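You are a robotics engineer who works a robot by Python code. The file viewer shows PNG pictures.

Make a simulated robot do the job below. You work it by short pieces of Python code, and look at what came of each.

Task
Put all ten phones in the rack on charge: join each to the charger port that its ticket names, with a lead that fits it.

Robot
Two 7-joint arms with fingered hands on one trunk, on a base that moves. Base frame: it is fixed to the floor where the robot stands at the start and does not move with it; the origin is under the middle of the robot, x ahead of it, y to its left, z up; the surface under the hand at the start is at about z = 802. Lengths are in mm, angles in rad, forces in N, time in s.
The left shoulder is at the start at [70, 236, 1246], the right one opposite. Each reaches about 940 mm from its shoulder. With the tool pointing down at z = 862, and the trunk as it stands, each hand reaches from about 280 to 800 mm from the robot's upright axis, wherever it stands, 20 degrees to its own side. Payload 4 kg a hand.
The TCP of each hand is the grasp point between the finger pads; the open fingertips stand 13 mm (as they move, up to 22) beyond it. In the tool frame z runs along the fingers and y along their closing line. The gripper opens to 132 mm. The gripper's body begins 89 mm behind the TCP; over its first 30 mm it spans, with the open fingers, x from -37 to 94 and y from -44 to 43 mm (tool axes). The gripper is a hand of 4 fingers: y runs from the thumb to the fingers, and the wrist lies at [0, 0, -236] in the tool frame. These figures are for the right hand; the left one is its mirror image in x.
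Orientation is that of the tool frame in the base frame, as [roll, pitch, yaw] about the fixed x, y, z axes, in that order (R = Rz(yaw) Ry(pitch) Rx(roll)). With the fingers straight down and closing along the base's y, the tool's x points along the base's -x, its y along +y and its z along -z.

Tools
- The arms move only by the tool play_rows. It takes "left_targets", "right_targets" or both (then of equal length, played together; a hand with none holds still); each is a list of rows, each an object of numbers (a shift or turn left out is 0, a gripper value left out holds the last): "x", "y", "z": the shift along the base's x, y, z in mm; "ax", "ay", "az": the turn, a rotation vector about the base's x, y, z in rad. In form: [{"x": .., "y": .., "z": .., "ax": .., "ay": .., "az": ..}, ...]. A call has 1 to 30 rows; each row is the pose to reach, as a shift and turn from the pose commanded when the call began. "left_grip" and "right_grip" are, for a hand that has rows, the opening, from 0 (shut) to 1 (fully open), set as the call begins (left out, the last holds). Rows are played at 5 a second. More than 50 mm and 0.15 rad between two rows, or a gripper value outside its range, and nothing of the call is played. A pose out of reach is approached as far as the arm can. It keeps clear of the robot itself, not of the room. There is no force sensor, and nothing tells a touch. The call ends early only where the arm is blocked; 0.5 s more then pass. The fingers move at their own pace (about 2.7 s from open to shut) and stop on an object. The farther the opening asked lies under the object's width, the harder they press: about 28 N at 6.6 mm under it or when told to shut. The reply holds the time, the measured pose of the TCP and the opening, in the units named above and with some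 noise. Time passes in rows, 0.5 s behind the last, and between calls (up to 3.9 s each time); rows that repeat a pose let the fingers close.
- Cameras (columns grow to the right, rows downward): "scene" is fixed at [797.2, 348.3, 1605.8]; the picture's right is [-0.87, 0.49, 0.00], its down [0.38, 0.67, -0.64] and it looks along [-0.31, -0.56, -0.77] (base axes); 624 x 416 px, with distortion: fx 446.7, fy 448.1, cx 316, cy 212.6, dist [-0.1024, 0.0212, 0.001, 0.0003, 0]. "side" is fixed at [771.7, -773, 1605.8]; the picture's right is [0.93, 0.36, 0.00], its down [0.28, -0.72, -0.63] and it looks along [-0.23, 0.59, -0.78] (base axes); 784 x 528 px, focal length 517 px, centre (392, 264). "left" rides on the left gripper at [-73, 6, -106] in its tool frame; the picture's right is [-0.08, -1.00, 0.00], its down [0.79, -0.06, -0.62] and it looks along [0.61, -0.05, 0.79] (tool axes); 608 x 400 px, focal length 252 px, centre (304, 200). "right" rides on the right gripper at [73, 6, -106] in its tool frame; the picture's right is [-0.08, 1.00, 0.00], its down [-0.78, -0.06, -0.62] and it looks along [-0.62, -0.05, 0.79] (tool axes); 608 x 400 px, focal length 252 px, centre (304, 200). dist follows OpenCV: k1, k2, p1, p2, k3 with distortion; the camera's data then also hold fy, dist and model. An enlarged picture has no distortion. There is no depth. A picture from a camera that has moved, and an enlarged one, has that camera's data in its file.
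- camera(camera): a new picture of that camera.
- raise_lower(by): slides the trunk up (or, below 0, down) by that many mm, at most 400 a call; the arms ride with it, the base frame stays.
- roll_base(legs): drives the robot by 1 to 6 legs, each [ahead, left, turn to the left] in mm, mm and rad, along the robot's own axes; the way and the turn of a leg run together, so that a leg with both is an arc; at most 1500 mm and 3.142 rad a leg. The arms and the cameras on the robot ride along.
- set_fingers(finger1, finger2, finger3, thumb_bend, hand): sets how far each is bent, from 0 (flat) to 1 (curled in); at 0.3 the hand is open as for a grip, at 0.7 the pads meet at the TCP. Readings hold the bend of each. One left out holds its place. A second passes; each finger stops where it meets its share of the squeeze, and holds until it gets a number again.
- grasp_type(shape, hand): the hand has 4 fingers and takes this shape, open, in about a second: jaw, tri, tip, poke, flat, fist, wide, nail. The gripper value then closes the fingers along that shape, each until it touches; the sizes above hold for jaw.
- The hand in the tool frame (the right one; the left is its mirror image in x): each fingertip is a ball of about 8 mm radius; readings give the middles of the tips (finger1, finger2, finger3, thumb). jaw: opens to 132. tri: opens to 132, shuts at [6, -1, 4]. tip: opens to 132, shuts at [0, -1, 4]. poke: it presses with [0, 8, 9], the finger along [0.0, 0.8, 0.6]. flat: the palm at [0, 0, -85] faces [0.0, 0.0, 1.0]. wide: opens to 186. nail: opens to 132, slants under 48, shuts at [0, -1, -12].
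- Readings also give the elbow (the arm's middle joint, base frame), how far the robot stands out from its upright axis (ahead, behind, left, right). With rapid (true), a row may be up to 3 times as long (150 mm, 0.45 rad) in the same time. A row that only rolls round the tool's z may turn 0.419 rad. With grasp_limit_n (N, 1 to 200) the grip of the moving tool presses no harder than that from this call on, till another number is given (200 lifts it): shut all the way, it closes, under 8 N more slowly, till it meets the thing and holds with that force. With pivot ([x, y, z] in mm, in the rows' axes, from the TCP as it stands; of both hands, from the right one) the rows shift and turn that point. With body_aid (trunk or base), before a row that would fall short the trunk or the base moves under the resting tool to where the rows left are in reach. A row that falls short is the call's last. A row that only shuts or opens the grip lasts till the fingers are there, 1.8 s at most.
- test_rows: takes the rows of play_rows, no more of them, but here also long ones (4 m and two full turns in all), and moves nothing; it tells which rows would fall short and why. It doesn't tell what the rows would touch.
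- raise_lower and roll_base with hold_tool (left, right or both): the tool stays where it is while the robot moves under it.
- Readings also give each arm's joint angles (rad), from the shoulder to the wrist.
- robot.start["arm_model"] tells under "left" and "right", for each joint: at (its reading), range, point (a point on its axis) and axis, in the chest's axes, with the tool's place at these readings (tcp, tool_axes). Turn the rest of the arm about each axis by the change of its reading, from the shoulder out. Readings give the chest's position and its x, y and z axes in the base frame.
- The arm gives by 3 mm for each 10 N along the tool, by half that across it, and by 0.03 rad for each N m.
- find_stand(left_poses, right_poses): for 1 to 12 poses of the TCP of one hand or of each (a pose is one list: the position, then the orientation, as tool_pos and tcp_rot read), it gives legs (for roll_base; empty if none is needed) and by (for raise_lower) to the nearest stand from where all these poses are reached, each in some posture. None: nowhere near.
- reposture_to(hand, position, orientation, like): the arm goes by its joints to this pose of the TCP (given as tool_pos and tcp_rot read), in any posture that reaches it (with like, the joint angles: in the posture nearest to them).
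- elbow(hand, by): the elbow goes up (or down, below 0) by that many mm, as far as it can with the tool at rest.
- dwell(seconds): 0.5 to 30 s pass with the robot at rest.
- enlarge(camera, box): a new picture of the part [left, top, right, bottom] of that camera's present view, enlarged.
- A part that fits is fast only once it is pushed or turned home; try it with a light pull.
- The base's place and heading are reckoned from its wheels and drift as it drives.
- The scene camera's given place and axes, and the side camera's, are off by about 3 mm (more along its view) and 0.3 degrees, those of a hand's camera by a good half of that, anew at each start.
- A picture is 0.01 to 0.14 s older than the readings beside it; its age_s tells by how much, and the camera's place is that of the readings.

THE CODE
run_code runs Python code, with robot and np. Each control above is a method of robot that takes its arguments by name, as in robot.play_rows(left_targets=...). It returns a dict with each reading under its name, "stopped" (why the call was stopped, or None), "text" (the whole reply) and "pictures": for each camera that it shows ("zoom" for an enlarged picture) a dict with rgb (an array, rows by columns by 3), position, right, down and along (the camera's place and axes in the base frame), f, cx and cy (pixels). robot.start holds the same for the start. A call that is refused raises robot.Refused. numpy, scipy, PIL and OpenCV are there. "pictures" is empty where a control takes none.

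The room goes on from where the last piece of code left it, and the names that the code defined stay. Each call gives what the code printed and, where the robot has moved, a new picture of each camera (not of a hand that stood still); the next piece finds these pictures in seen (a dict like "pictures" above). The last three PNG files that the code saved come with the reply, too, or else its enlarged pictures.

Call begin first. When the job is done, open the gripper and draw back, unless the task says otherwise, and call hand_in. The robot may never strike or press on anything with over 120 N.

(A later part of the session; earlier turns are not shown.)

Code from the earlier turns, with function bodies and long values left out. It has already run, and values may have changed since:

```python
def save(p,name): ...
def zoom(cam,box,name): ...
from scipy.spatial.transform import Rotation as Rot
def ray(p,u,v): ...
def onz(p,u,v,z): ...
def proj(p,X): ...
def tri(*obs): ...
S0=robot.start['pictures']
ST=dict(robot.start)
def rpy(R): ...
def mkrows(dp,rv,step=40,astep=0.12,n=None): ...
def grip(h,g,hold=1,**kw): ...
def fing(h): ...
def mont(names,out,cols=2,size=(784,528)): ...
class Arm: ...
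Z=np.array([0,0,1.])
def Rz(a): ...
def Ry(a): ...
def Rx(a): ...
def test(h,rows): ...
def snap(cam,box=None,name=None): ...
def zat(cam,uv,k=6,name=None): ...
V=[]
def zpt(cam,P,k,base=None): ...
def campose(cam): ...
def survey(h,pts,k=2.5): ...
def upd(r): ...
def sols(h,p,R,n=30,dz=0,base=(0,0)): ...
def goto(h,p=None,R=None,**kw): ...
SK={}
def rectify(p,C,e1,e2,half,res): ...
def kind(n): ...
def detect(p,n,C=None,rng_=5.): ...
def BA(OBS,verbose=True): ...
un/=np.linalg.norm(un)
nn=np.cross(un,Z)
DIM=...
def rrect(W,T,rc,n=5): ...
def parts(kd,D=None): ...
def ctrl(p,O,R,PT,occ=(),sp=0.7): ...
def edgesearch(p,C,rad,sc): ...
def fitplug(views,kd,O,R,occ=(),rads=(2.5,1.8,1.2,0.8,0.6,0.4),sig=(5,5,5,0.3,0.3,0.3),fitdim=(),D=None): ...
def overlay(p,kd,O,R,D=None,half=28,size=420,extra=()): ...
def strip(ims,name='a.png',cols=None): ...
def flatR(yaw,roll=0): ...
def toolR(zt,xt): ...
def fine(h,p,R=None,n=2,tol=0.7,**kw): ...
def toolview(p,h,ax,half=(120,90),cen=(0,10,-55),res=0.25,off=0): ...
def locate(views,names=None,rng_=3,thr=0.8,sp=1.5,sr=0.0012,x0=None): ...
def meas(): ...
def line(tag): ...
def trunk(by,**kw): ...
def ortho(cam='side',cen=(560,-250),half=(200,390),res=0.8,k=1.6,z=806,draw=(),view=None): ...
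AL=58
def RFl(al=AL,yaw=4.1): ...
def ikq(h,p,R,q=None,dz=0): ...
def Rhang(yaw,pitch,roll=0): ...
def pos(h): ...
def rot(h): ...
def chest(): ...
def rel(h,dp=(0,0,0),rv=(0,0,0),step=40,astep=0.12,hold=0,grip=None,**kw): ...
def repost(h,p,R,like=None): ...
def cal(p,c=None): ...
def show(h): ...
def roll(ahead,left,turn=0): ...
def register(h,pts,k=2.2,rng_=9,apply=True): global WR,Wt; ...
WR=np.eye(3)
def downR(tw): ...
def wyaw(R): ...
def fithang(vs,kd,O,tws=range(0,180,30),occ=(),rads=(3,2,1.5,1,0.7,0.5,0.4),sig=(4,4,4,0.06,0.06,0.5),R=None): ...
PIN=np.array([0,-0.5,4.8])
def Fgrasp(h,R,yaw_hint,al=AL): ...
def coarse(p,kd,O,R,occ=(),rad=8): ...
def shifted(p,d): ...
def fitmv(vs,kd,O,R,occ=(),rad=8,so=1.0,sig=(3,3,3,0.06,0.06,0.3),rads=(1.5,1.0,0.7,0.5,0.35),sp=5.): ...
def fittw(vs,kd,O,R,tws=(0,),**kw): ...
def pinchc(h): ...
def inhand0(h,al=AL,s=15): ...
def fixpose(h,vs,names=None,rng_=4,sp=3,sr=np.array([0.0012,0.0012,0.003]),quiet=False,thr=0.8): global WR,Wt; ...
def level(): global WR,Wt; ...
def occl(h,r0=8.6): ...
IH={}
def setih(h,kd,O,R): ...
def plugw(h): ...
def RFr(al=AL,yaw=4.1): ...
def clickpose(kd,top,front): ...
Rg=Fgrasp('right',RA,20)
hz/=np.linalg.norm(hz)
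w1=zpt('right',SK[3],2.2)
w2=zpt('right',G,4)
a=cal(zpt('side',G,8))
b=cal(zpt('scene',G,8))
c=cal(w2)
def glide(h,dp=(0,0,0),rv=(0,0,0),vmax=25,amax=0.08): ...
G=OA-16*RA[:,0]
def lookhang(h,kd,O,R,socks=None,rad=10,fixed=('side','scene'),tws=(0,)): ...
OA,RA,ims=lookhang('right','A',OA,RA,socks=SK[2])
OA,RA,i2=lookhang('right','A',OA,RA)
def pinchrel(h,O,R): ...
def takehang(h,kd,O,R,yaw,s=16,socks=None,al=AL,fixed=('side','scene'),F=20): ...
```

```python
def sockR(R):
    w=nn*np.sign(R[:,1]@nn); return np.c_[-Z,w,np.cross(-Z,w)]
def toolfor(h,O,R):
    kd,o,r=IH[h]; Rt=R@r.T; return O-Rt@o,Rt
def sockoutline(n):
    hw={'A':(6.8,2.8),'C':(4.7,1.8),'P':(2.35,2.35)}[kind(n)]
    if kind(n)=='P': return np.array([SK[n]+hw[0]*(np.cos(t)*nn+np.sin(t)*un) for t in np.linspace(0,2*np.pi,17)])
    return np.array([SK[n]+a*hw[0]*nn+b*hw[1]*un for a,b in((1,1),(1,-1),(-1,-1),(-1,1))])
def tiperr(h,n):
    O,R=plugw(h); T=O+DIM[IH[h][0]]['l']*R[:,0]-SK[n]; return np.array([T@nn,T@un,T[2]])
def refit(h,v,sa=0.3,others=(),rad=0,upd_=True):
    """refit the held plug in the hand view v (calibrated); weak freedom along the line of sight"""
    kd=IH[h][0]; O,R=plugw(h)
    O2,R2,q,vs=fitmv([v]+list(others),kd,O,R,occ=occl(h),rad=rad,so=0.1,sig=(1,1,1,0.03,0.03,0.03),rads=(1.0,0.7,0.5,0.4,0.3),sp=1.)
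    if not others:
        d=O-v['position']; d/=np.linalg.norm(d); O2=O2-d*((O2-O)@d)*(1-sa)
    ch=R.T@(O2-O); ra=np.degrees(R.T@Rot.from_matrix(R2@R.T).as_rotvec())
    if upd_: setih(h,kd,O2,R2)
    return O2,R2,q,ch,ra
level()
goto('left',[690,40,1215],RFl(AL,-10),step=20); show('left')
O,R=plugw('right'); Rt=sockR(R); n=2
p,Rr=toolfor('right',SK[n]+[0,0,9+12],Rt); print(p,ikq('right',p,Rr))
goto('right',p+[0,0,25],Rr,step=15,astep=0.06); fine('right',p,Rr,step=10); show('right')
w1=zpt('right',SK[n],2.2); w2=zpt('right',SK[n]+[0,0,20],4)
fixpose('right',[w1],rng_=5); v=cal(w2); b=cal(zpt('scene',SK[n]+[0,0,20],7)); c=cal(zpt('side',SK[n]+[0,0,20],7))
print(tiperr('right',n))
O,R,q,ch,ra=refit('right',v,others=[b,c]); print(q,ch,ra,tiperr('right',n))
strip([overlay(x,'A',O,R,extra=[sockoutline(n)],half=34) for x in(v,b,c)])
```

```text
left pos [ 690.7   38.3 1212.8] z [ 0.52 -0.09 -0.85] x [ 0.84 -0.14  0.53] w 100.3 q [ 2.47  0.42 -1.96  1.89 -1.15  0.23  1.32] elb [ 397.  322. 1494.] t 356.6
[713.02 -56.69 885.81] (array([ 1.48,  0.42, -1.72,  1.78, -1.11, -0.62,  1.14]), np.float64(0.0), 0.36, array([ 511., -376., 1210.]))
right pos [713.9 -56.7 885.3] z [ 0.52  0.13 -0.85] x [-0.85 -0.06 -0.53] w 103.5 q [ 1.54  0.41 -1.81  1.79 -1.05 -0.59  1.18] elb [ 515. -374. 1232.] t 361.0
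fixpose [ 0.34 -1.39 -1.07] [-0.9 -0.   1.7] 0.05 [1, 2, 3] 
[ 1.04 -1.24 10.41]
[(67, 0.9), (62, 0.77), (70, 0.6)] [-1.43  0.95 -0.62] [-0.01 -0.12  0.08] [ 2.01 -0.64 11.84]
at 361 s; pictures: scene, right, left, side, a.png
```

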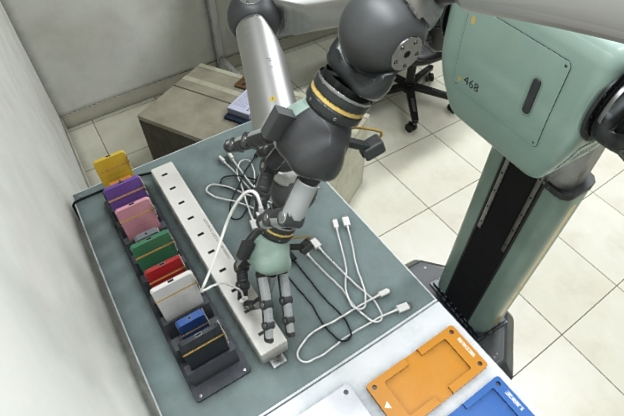

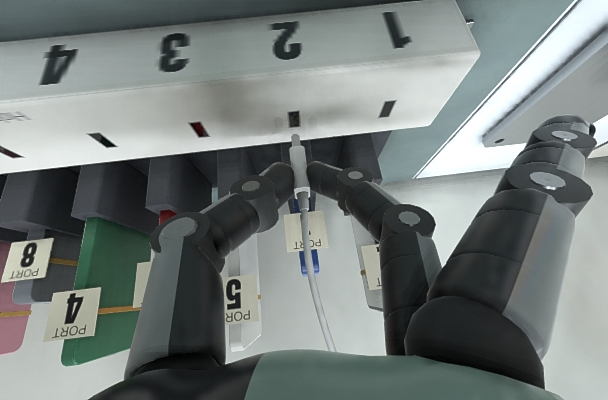

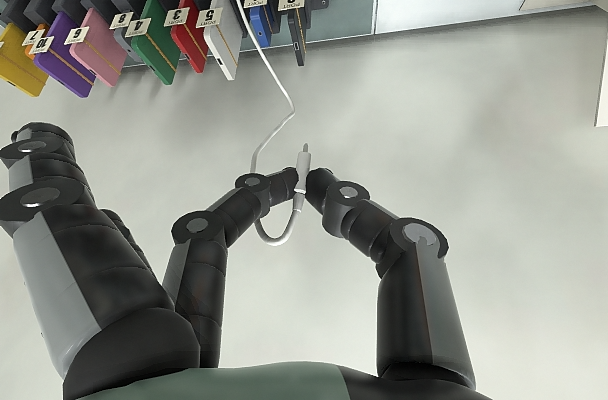

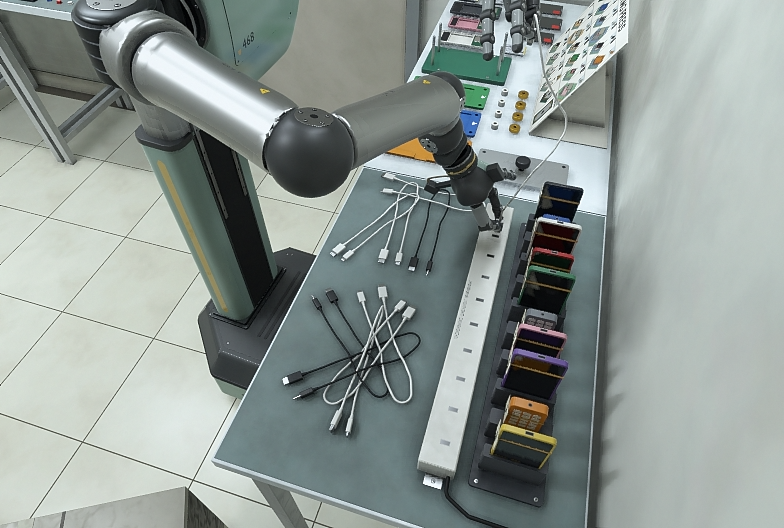

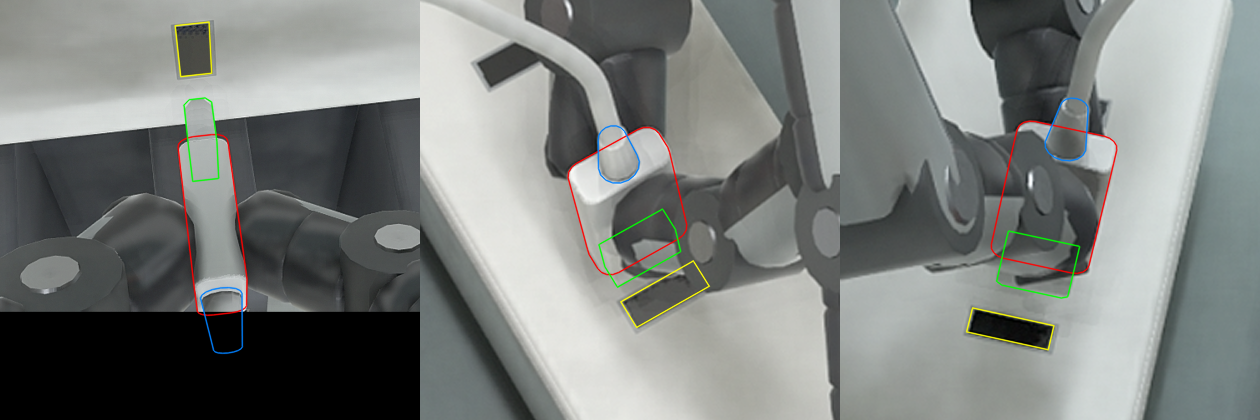

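```python
def camB(p):
    B=np.array([p['right'],p['down'],p['along']]).T; u,_,v=np.linalg.svd(B); return u@v
HEn={}
for h in('left','right'):
    s=S0[h]; R_=Rot.from_euler('xyz',robot.start[h+'_tcp_rot']).as_matrix(); p_=np.array(robot.start[h+'_tool_pos'])
    HEn[h]=(R_.T@(s['position']-p_),R_.T@camB(s)); print(HEn[h][0])
def toolfrom(p):
    o,r=HEn[p['cam']]; Rt=camB(p)@r.T; return p['position']-Rt@o,Rt
for x in(w1,w2): print(toolfrom(x)[0],ST['right_tool_pos'],Rot.from_matrix(toolfrom(x)[1]).as_euler('xyz')*1000,ST['right_tcp_rot'])
_snap=snap
def snap(cam,box=None,name=None):
    if box is None: p=robot.camera(camera=cam)['pictures'][cam]
    else: p=robot.enlarge(camera=cam,box=[float(b) for b in box])['pictures']['zoom']
    p=dict(p); p['cam']=cam
    if cam in('left','right'):
        tp,tR=toolfrom(p); ST[cam+'_tool_pos']=list(tp); ST[cam+'_tcp_rot']=rpy(tR)
    if name: save(p,name)
    return p
w1=zpt('right',SK[n],2.2); w2=zpt('right',SK[n]+[0,0,28],3.6)
print(w1['position'],w2['position'])
fixpose('right',[w1],rng_=5); v=cal(w2)
O,R,q,ch,ra=refit('right',v,others=[b,c],rad=2); print(q,ch,ra,tiperr('right',n),IH['right'][1])
strip([overlay(x,'A',O,R,extra=[sockoutline(n)],half=34,size=560) for x in(v,b,c)])
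```

```text
[ -72.99    6.82 -105.64]
[  71.72    6.42 -107.47]
[714.29 -58.26 884.07] [714.9, -58.8, 885.3] [ 3049.83   555.29 -3067.62] [3.049, 0.557, -3.066]
[714.29 -58.26 884.07] [714.9, -58.8, 885.3] [ 3049.83   555.29 -3067.62] [3.049, 0.557, -3.066]
[597.2 -70.4 937.7] [597.2 -70.4 937.7]
fixpose [-0.    0.05 -0.  ] [-0.4 -0.  -0.1] 0.06 [1, 2, 3] 
[(87, 0.87), (63, 0.75), (78, 0.67)] [-1.23  0.57  0.57] [-0.16  0.04  0.01] [ 1.97 -0.64 11.84] [ 5.81 -2.54 17.24]
at 361 s; pictures: a.png
```

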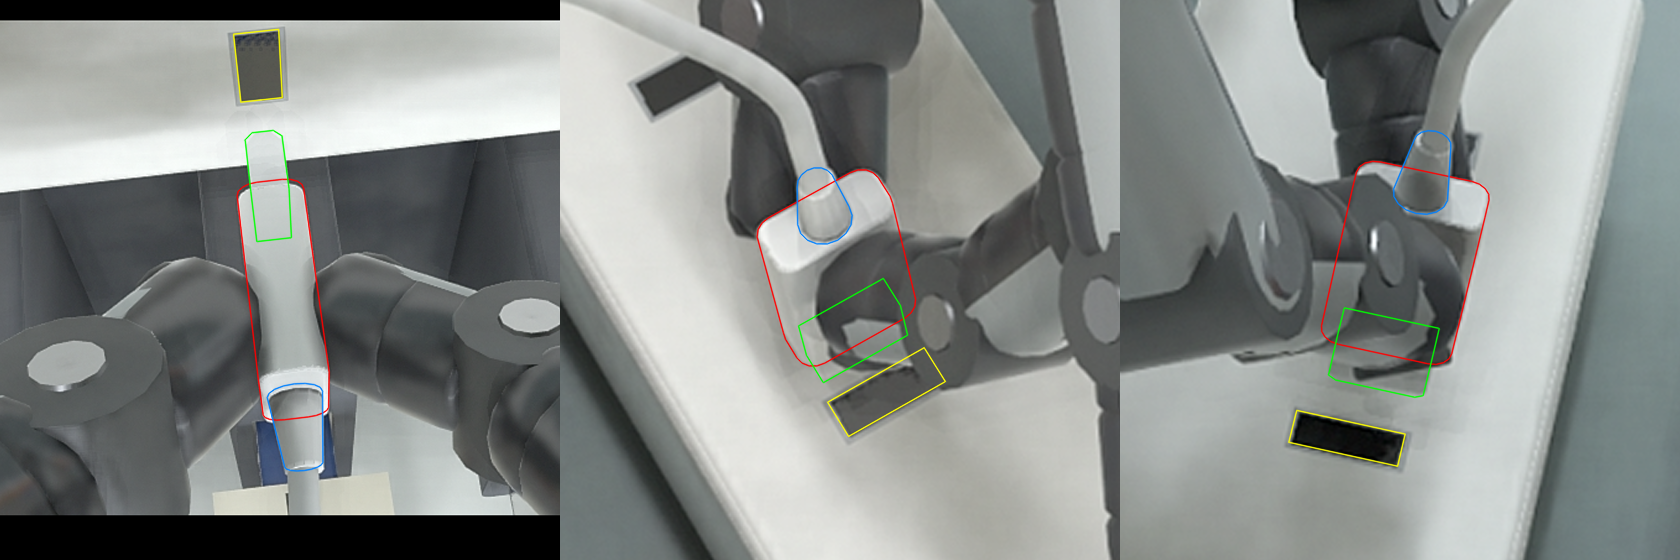

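```python
for h in('left','right'):
    vv={p['t']:p for p in V if p['cam']==h}.values()
    o=np.array([p['tR'].T@(p['position']-p['tp']) for p in vv]); rr=Rot.from_matrix([p['tR'].T@camB(p) for p in vv])
    print(h,o.mean(0),o.std(0),(rr*rr.mean().inv()).as_rotvec().std(0)*1000,len(o))
    HEn[h]=(np.array([73. if h=='right' else -73.,6,-106]),rr.mean().as_matrix())
RAW={}
def upd(r):
    for k,v in r.items():
        if k not in('pictures',): ST[k]=v
    for h in('left','right'):
        if h+'_tool_pos' in r: RAW[h]=(np.array(r[h+'_tool_pos'],float),Rot.from_euler('xyz',r[h+'_tcp_rot']))
    if r.get('stopped'): print('STOPPED:',r['stopped'])
    tx=r.get('text','')
    if not tx.startswith('t:'): print('NOTE:',tx.split('\nt:')[0][:400])
    return r
def snap(cam,box=None,name=None):
    if box is None: p=robot.camera(camera=cam)['pictures'][cam]
    else: p=robot.enlarge(camera=cam,box=[float(b) for b in box])['pictures']['zoom']
    p=dict(p); p['cam']=cam
    if cam in('left','right'):
        tp,tR=toolfrom(p); tp=(tp+RAW[cam][0])/2; tR=Rot.concatenate([Rot.from_matrix(tR),RAW[cam][1]]).mean().as_matrix()
        ST[cam+'_tool_pos']=list(tp); ST[cam+'_tcp_rot']=rpy(tR)
        p['position']=tp+tR@HEn[cam][0]; p['right'],p['down'],p['along']=(tR@HEn[cam][1]).T
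    if name: save(p,name)
    return p
def campose(cam):
    if cam in('side','scene'): return S0[cam]
    B=rot(cam)@HEn[cam][1]; s=S0[cam]
    return dict(position=pos(cam)+rot(cam)@HEn[cam][0],right=B[:,0],down=B[:,1],along=B[:,2],f=s['f'],cx=s['cx'],cy=s['cy'])
upd(robot.dwell(seconds=0.5))
w1=zpt('right',SK[n],2.2); w2=zpt('right',SK[n]+[0,0,26],3.6)
fixpose('right',[w1],rng_=5); v=cal(w2); b=cal(zpt('scene',SK[n]+[0,0,20],7)); c=cal(zpt('side',SK[n]+[0,0,20],7))
O,R,q,ch,ra=refit('right',v,others=[b,c],rad=3); print(q,ch,ra,tiperr('right',n),IH['right'][1])
strip([overlay(x,'A',O,R,extra=[sockoutline(n)],half=34) for x in(v,b,c)])
```

```text
left [ -73.16    6.34 -107.42] [1.08 0.84 0.5 ] [1.53 0.84 0.47] 6
right [  73.12    5.69 -105.7 ] [0.76 0.97 0.87] [1.17 1.75 0.83] 12
fixpose [-0.13  0.6   0.51] [-0.1 -0.  -1.2] 0.06 [1, 2, 3] 
[(88, 0.89), (62, 0.76), (74, 0.65)] [ 2.21 -0.45  0.23] [-0.18  0.   -0.06] [ 1.98 -0.62 11.94] [ 7.36 -2.91 18.85]
at 362 s; pictures: scene, side, a.png
```

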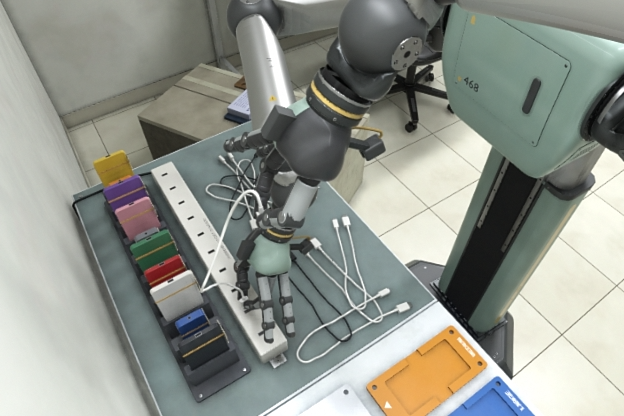

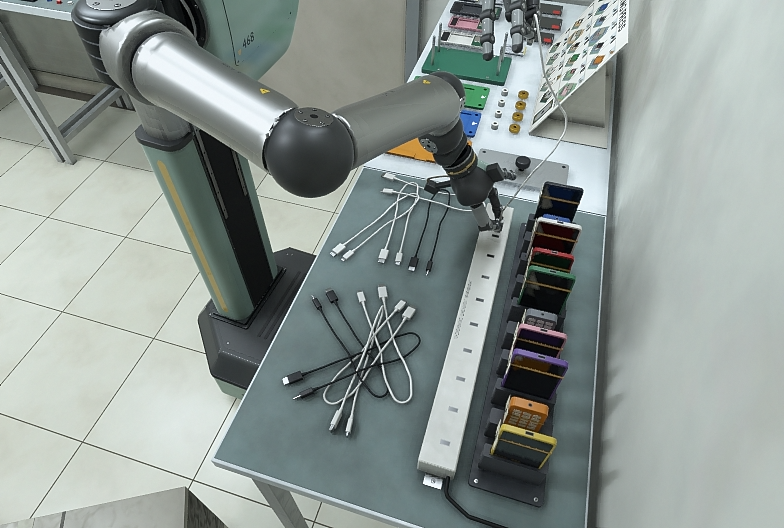

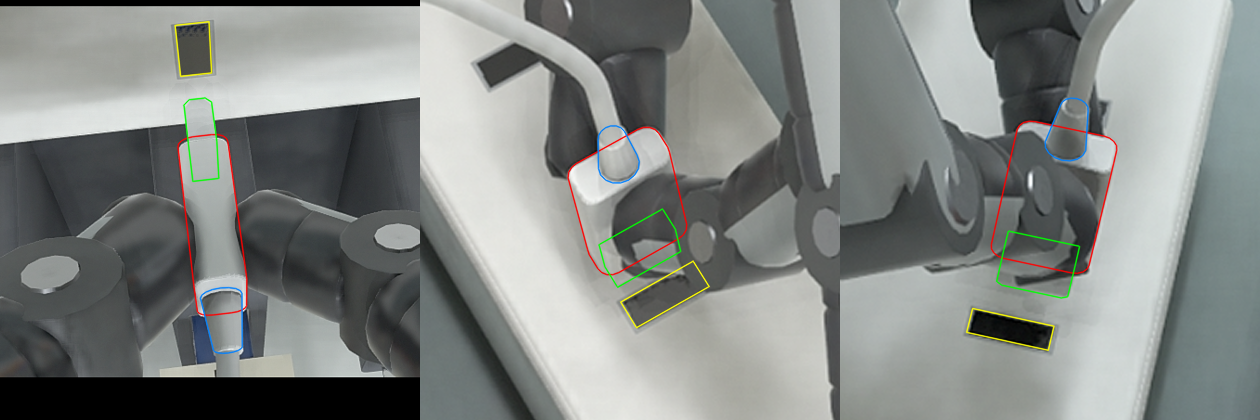

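```python
HEn['left']=(np.array([-73.1,6.2,-106.8]),HEn['left'][1])
BS=np.c_[nn,un,Z]
class Ins:
    def __init__(s,h,n,names=None):
        s.h,s.n=h,n; s.kd=IH[h][0]; s.l=DIM[s.kd]['l']; s.cum=np.zeros(3); s.b=[]; s.ims=[]; s.names=names
    def meas(s,free=True,tag=''):
        h,n=s.h,s.n; w=zpt(h,SK[n]+[0,0,16],2.2)
        ok=fixpose(h,[w],names=s.names,quiet=True); v=cal(w); s.v=v
        O,R,q,ch,ra=refit(h,v,sa=0.0,rad=1.5)
        e=tiperr(h,n); s.e=e; tl=np.degrees([R[:,0]@nn,R[:,0]@un,R[:,1]@un*np.sign(R[:,1]@nn)])
        if free and ok: s.b.append(e-s.cum)
        print(tag,'tip',e,'cmd',s.cum+np.mean(s.b[-5:],0) if s.b else None,'tilt',tl.round(1),'slip',ch.round(1),ra.round(1),q)
        s.ims.append(overlay(v,s.kd,O,R,extra=[sockoutline(n)],size=360)); return e
    def to(s,t,step=3,hold=1):
        c=np.array(t,float)-np.mean(s.b[-5:],0); r=rel(s.h,BS@(c-s.cum),step=step,hold=hold); s.cum=c; return r
    def pics(s,k=5): strip(s.ims[-k:]); 
I=Ins('right',2); I.meas(tag='start')
for i in range(3):
    I.to([0,0,3.5-0.3*i]); I.meas(tag='hover')
I.to([0,0,-3],step=1.5,hold=2); I.meas(False,'down'); I.pics()
```

```text
start tip [ 2.07 -0.67 12.1 ] cmd [ 2.07 -0.67 12.1 ] tilt [-0.1 -0.  -0. ] slip [-0.2  0.1  0. ] [ 0.2 -0.  -0.1] [(87, 0.93)]
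hover tip [-0.29  0.13  4.36] cmd [-0.15  0.07  3.93] tilt [ 0.2 -0.2 -0.1] slip [ 0.2 -0.1  0. ] [ 0.  -0.1  0.3] [(86, 0.87)]
hover tip [-0.04  0.64  3.29] cmd [-0.01  0.21  3.23] tilt [ 0.5 -0.1 -0.2] slip [ 0. -0.  0.] [0.  0.  0.3] [(87, 0.89)]
hover tip [-0.03  0.72  3.38] cmd [-0.01  0.18  3.02] tilt [ 0.7 -0.1  0. ] slip [-0.1  0.  -0. ] [-0.1 -0.   0.2] [(89, 0.9)]
down tip [ 0.31  0.01 -1.27] cmd [ 0.  0. -3.] tilt [ 0.7 -1.5 -0.3] slip [-0.5  0.3  0.5] [ 0.2 -1.4  0. ] [(83, 0.93)]
at 365 s; pictures: scene, right, side, a.png
```

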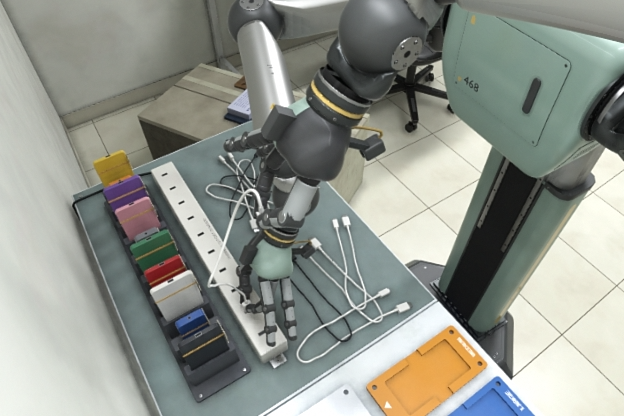

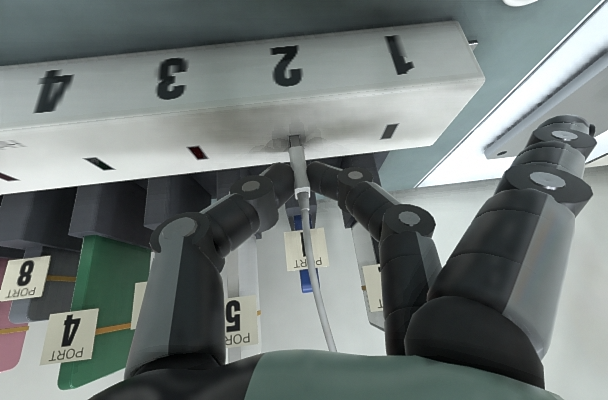

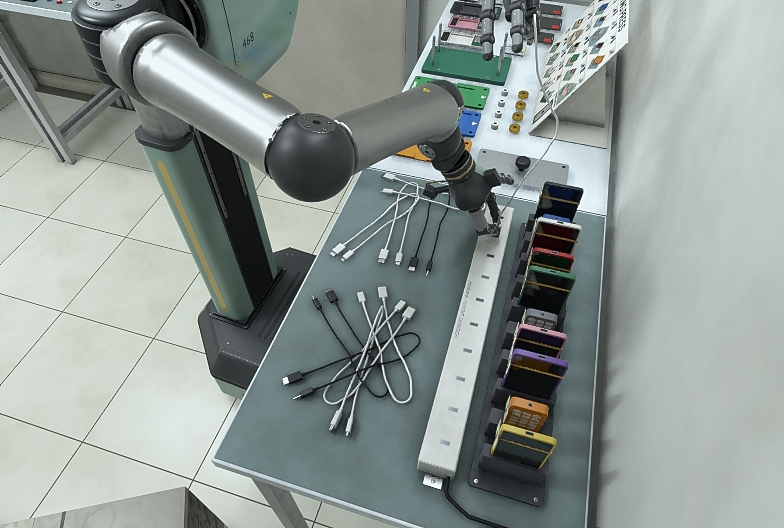

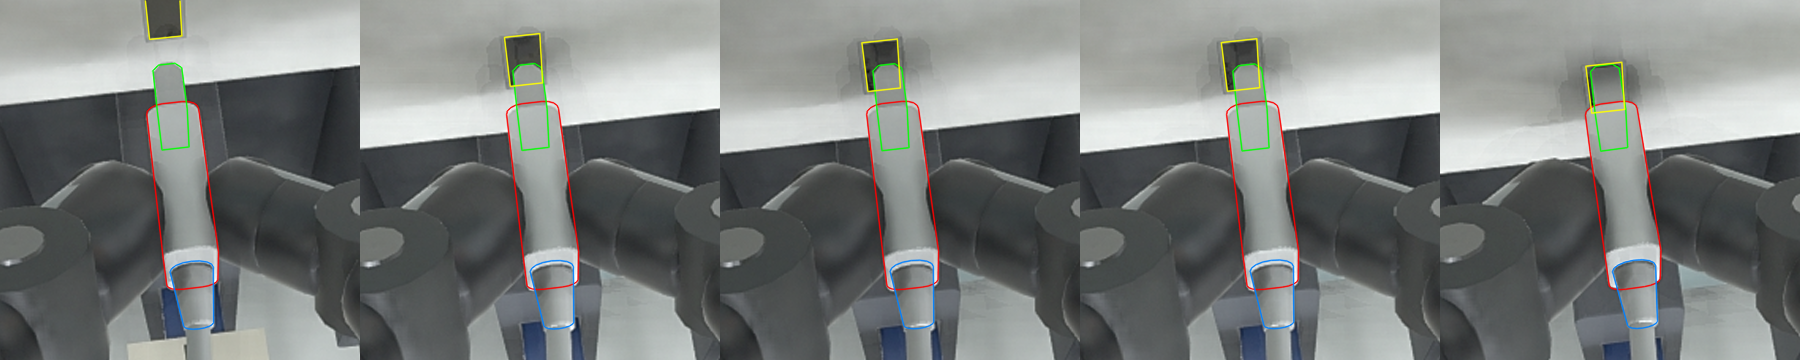

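```python
for z in(-5,-7,-9,-11):
    I.to([0,0,z],step=1,hold=2); e=I.meas(False,'down')
    if e[2]-z>5: break
I.pics(4); fing('right')
```

```text
down tip [ 0.4   0.02 -2.17] cmd [ 0.  0. -5.] tilt [ 1.6 -1.8 -0.3] slip [-0.3  0.2  0.1] [-0.  -0.3  0.7] [(81, 0.86)]
down tip [ 0.28 -0.02 -3.34] cmd [ 0.  0. -7.] tilt [ 1.9 -1.7 -0.2] slip [-0.2  0.1 -0. ] [-0.   0.1  0.3] [(82, 0.8)]
down tip [ 0.79  0.01 -3.96] cmd [ 0.  0. -9.] tilt [ 2.  -1.7 -0.3] slip [-0.  0. -0.] [ 0.1 -0.   0. ] [(78, 0.85)]
right fingers w 103.2 bend [0.0, 0.7, 0.02, 0.68] tips [[23.7, 103.0, -12.7], [0.1, 8.0, 5.1], [-22.9, 101.8, -12.9], [0.4, -10.5, 3.2]] t 367.6
at 368 s; pictures: scene, right, side, a.png
```

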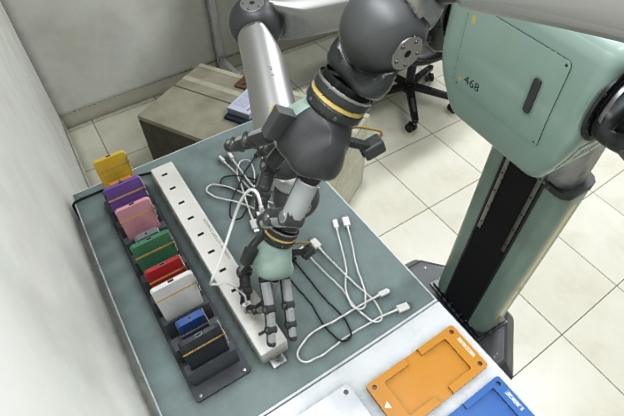

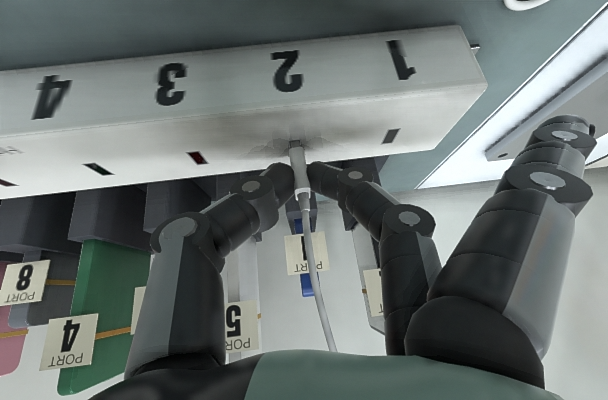

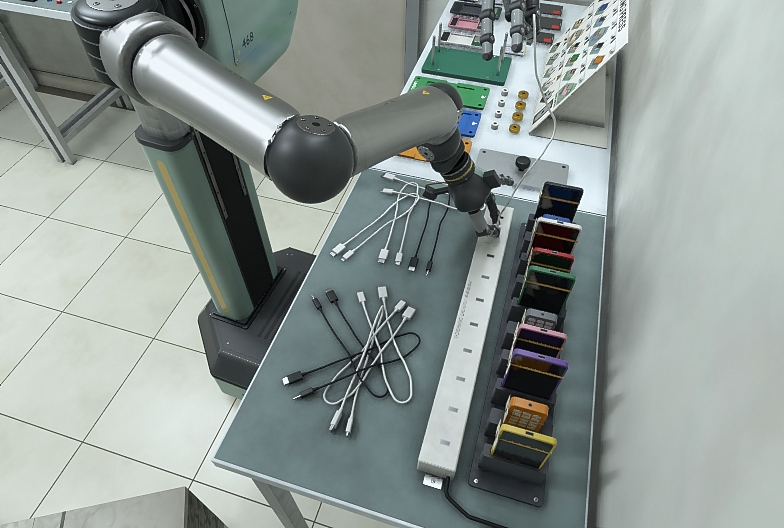

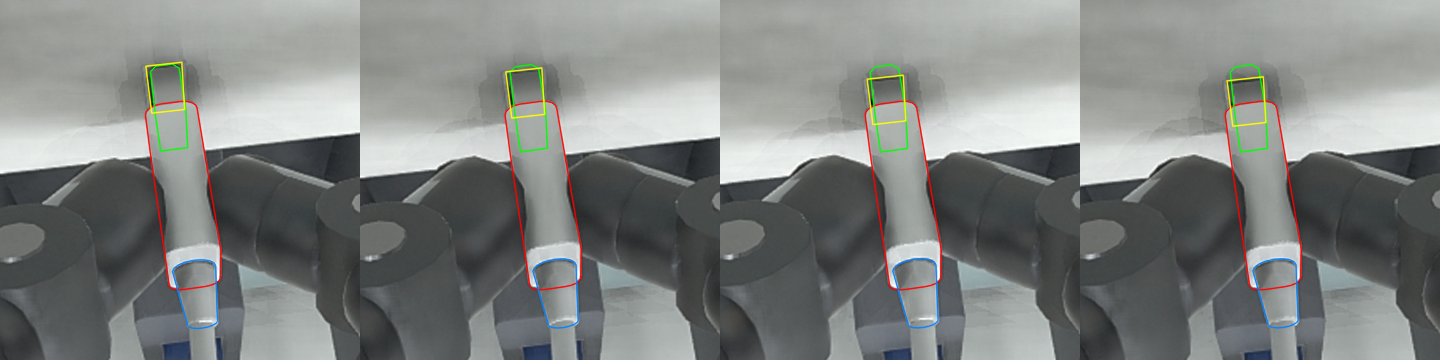

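```python
I.to([1.3,-0.8,-9],step=1,hold=2); e=I.meas(False,'side')
I.to([1.5,-0.8,-11],step=1,hold=2); e=I.meas(False,'down')
I.to([1.8,-0.8,-13],step=1,hold=2); e=I.meas(False,'down')
I.pics(3); fing('right')
```

```text
side tip [ 1.2   0.03 -4.11] cmd [ 1.3 -0.8 -9. ] tilt [ 2.3 -1.2 -0.3] slip [ 0.  -0.  -0.2] [-0.   0.5  0.3] [(77, 0.83)]
down tip [ 1.8   0.02 -4.69] cmd [  1.5  -0.8 -11. ] tilt [ 2.7 -0.9 -0.2] slip [-0.1  0.  -0.1] [-0.1  0.3  0.4] [(77, 0.84)]
down tip [ 2.51  0.05 -5.39] cmd [  1.8  -0.8 -13. ] tilt [ 2.8 -0.8 -0.3] slip [-0.1  0.1 -0.1] [0.1 0.1 0.1] [(78, 0.82)]
right fingers w 103.0 bend [0.0, 0.7, 0.02, 0.68] tips [[23.7, 103.0, -12.7], [0.1, 8.0, 5.1], [-22.9, 101.8, -12.9], [-0.4, -11.1, 2.8]] t 370.7
at 371 s; pictures: scene, side, a.png
```

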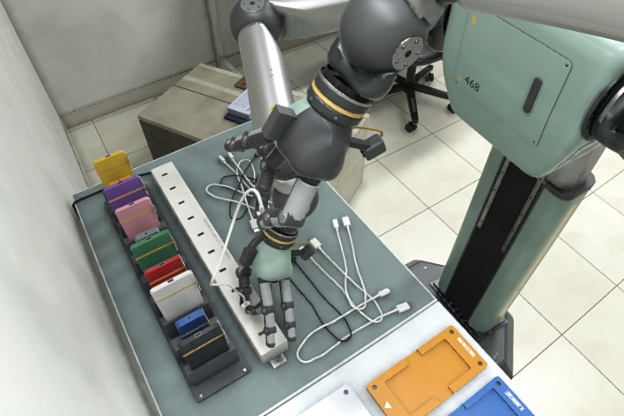

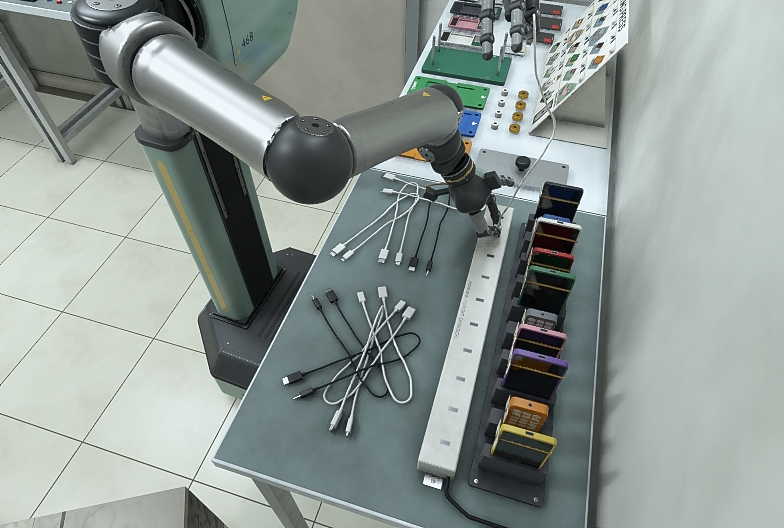

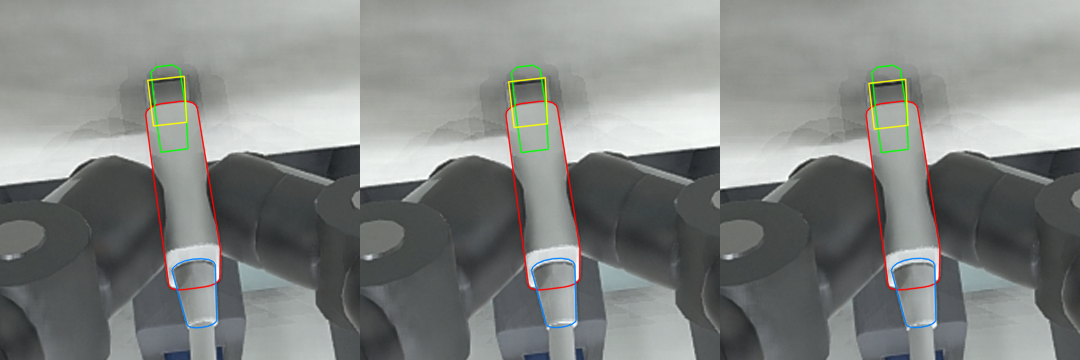

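```python
I.to([-0.5,-1.0,-10],step=1,hold=2); e=I.meas(False,'side')
I.to([-2.0,-1.0,-11],step=1,hold=2); e=I.meas(False,'side')
I.to([-3.0,-1.0,-12],step=1,hold=2); e=I.meas(False,'side')
z=zpt('right',SK[2]+[0,0,10],6,); 
I.pics(3); save(z,'b.png'); fing('right')
```

```text
side tip [ 0.79 -0.06 -6.12] cmd [ -0.5  -1.  -10. ] tilt [ 2.6 -0.4 -0.3] slip [-0.   0.  -0.1] [ 0.1  0.4 -0.1] [(83, 0.76)]
side tip [-0.15 -0.1  -6.17] cmd [ -2.  -1. -11.] tilt [ 2.7 -0.7 -0.3] slip [-0.3  0.2  0.1] [-0.1 -0.4 -0. ] [(83, 0.75)]
side tip [-0.42 -0.1  -6.2 ] cmd [ -3.  -1. -12.] tilt [ 2.8 -1.1 -0.3] slip [-0.1  0.1  0.1] [-0.1 -0.3  0. ] [(78, 0.73)]
right fingers w 103.1 bend [0.0, 0.7, 0.02, 0.68] tips [[23.7, 103.0, -12.7], [0.1, 8.0, 5.1], [-22.9, 101.8, -12.9], [-0.4, -11.1, 2.8]] t 373.8
at 374 s; pictures: scene, right, side, a.png, b.png
```

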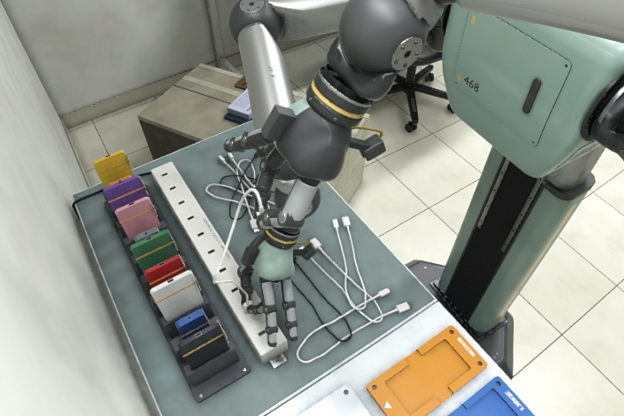

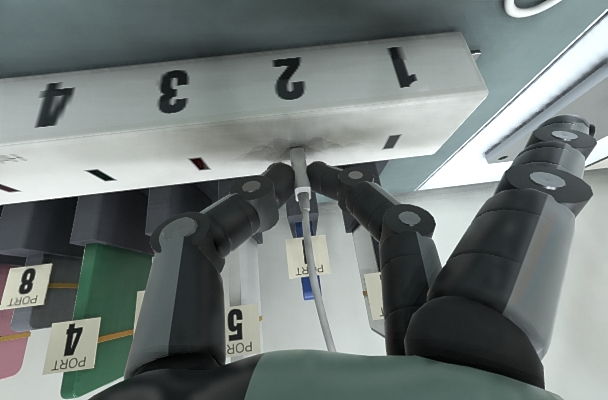

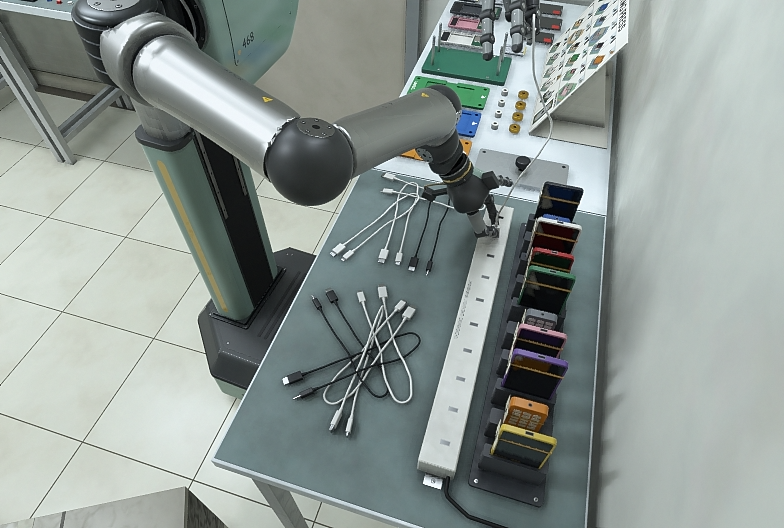

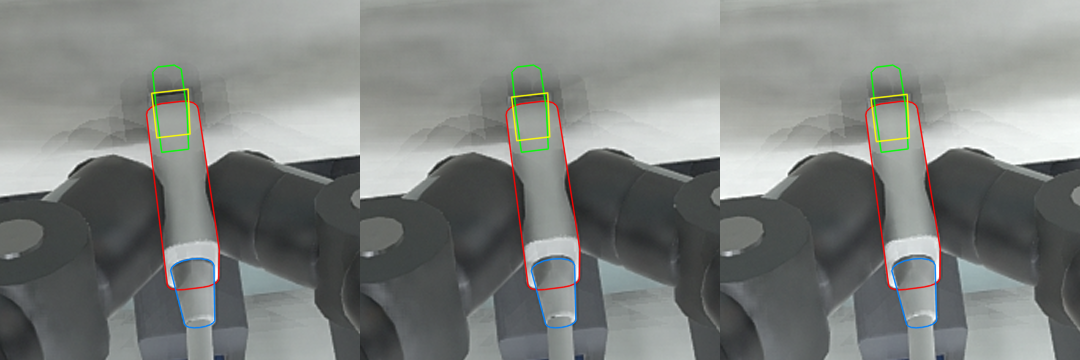

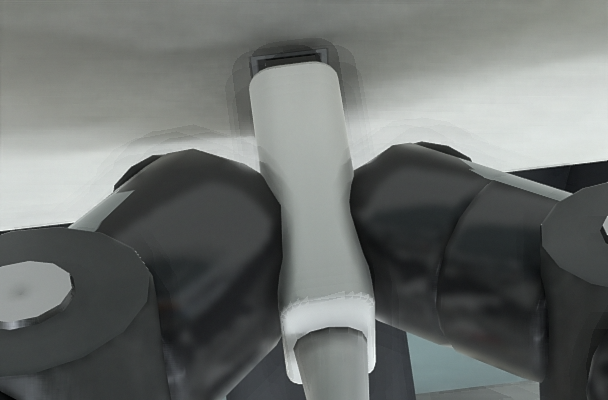

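```python
def truepose(h,n,cams=('scene','side'),hand=True,O=None,R=None,kd=None):
    if O is None: O,R=plugw(h); kd=IH[h][0]
    vs=[]
    if hand:
        w=zpt(h,SK[n]+[0,0,16],2.2); w2=zpt(h,SK[n]+[0,0,18],4); fixpose(h,[w],quiet=True); vs=[cal(w2)]
    vs+=[cal(zpt(c,SK[n]+[0,0,15],8)) for c in cams]
    O,R,q,_=fitmv(vs,kd,O,R,occ=occl(h) if h else (),rad=0,so=0.1,sig=(2,2,2,0.15,0.15,0.1),rads=(2,1.5,1,0.7,0.5,0.35))
    T=O+DIM[kd]['l']*R[:,0]-SK[n]
    print('tip',BS.T@T,'front',BS.T@(O-SK[n]),'tilt',np.degrees([R[:,0]@nn,R[:,0]@un,R[:,1]@un*np.sign(R[:,1]@nn)]).round(1),q)
    return O,R,[overlay(x,kd,O,R,extra=[sockoutline(n)],size=520) for x in vs]
O,R,ims=truepose('right',2); strip(ims)
```

```text
tip [ 0.38 -0.06 -6.88] front [-0.48  0.1   2.07] tilt [ 5.5 -1.1 -0.2] [(79, 0.72), (62, 0.74), (82, 0.71)]
at 374 s; pictures: a.png
```

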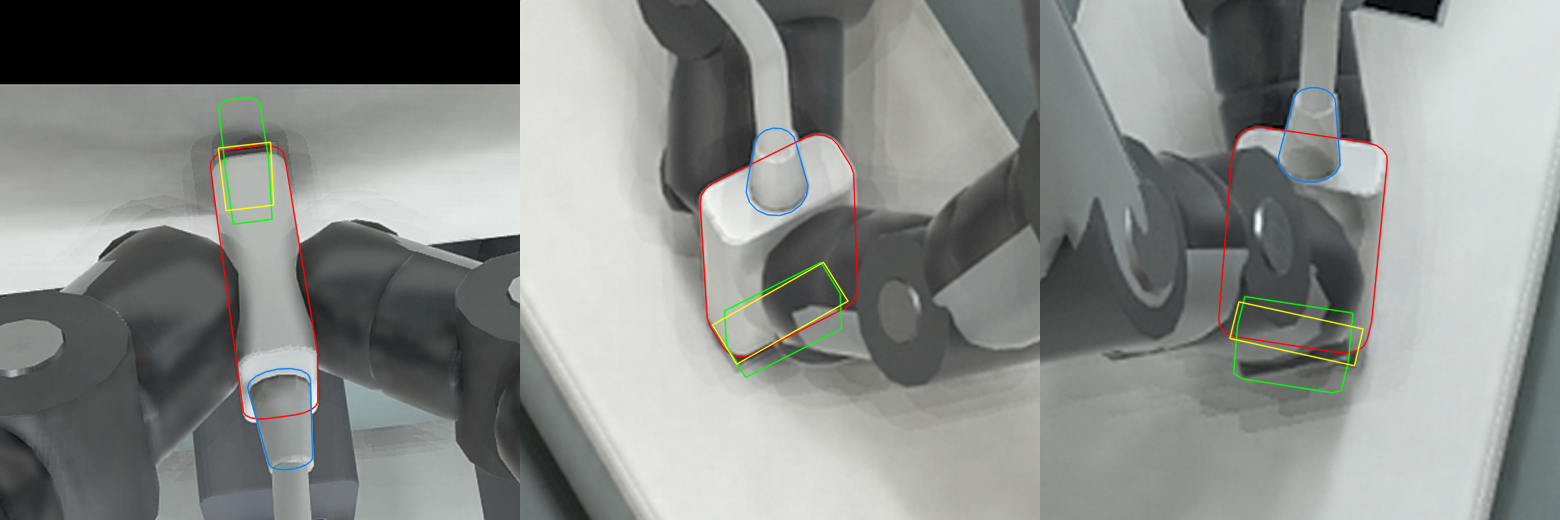

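```python
setih('right','A',O,R)
def wig(s,t,amp=(1.0,0.5),n=8):
    c=np.array(t,float)-np.mean(s.b[-5:],0); d=c-s.cum; rows=[]
    for i in range(n):
        ph=2*np.pi*(i+1)/4; w=np.array([amp[0]*np.sin(ph),amp[1]*np.cos(ph),0])*(i<n-1)
        v=WR.T@BS@(d*min(1,(i+1)/(n-2))+w); rows.append(dict(x=float(v[0]),y=float(v[1]),z=float(v[2])))
    rows+=[rows[-1]]*2; r=upd(robot.play_rows(**{s.h+'_targets':rows})); s.cum=c; return r
Ins.wig=wig
I.to([0,-1.0,-10],step=1,hold=1)
I.wig([0,-1.0,-14]); O,R,i1=truepose('right',2); setih('right','A',O,R); print(BS.T@(pos('right')-SK[2]))
I.wig([0,-1.0,-16]); O,R,i2=truepose('right',2); setih('right','A',O,R); print(BS.T@(pos('right')-SK[2]))
strip(i1+i2,cols=3)
```

```text
tip [ 0.45  0.01 -8.7 ] front [0.16 0.07 0.29] tilt [ 1.9 -0.3 -0.2] [(77, 0.78), (64, 0.67), (73, 0.63)]
[-3.96  1.14 19.57]
tip [ 0.25 -0.02 -9.81] front [ 0.25  0.08 -0.81] tilt [ 0.  -0.6  0.1] [(77, 0.82), (59, 0.69), (70, 0.69)]
[-3.31  1.22 18.22]
at 379 s; pictures: scene, side, a.png
```

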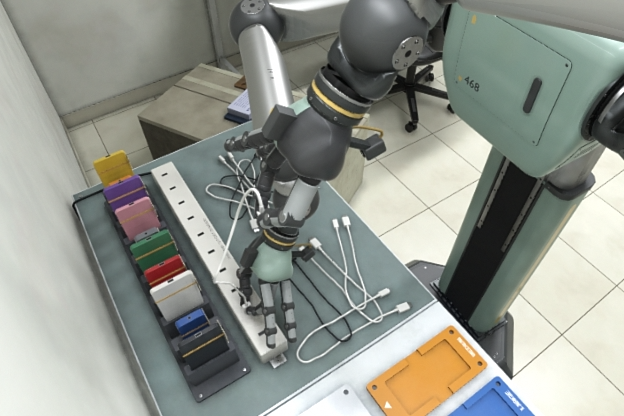

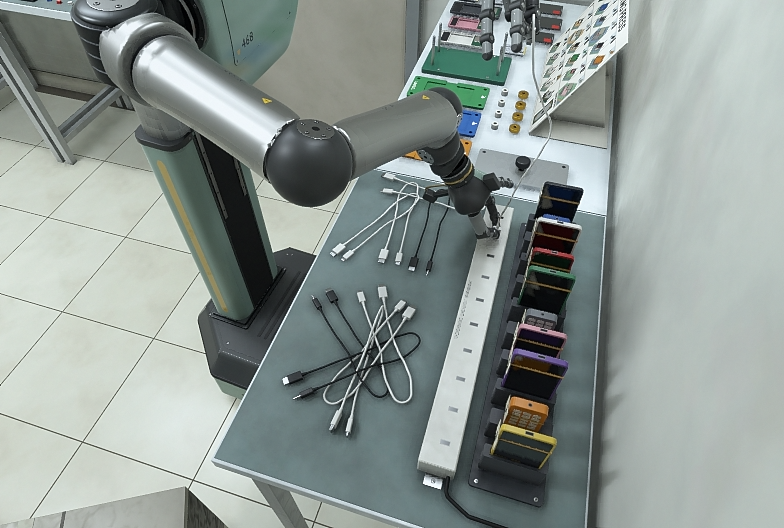

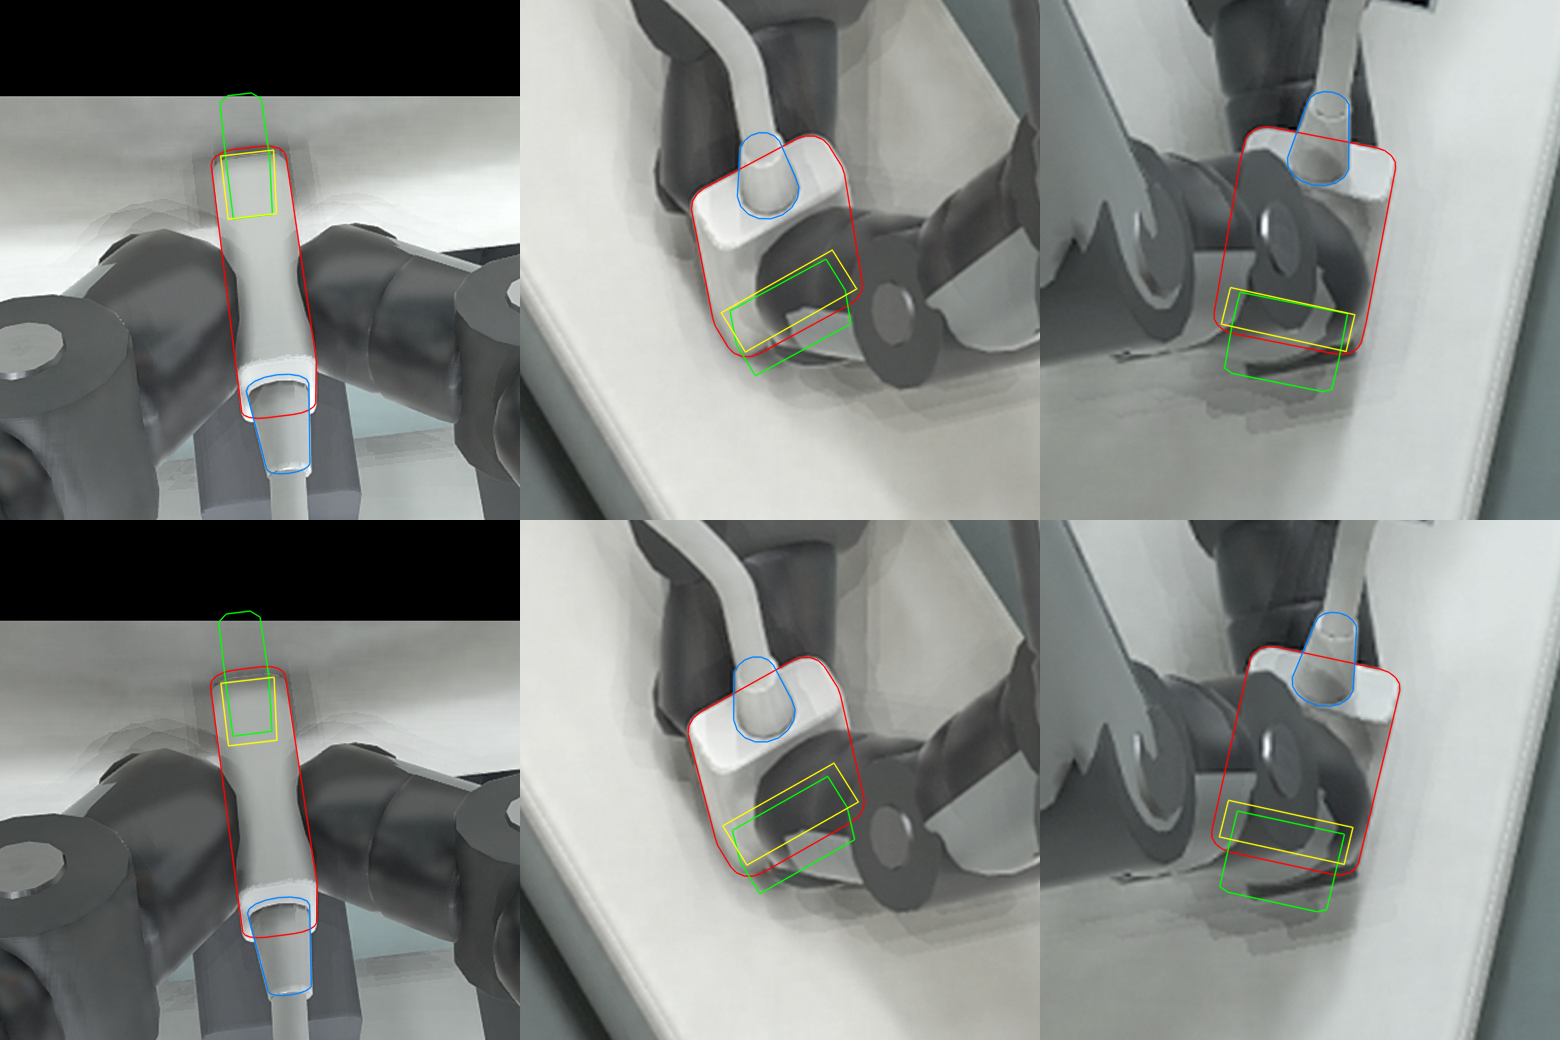

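```python
I.wig([0,-1.0,-18]); O,R,i1=truepose('right',2); setih('right','A',O,R); print(BS.T@(pos('right')-SK[2]))
I.to([0,-1.0,-9.5],step=2,hold=2); O,R,_=truepose('right',2); setih('right','A',O,R); print(BS.T@(pos('right')-SK[2]))
I.to([0,-1.0,-6],step=1,hold=3); O,R,i2=truepose('right',2); setih('right','A',O,R); print(BS.T@(pos('right')-SK[2]))
strip(i1+i2,cols=3)
```

```text
tip [ 0.37  0.05 -9.86] front [ 0.29  0.14 -0.86] tilt [ 0.5 -0.6  0.1] [(76, 0.83), (60, 0.65), (68, 0.63)]
[-3.49  1.3  17.98]
tip [ 0.33  0.02 -9.8 ] front [ 0.24 -0.04 -0.8 ] tilt [ 0.6  0.3 -0.3] [(72, 0.83), (62, 0.69), (70, 0.61)]
[-3.75  0.9  18.99]
tip [ 0.27  0.02 -9.65] front [ 0.26 -0.03 -0.65] tilt [0.1 0.4 0.1] [(72, 0.82), (60, 0.72), (75, 0.61)]
[-3.67  0.99 19.94]
at 384 s; pictures: scene, side, a.png
```

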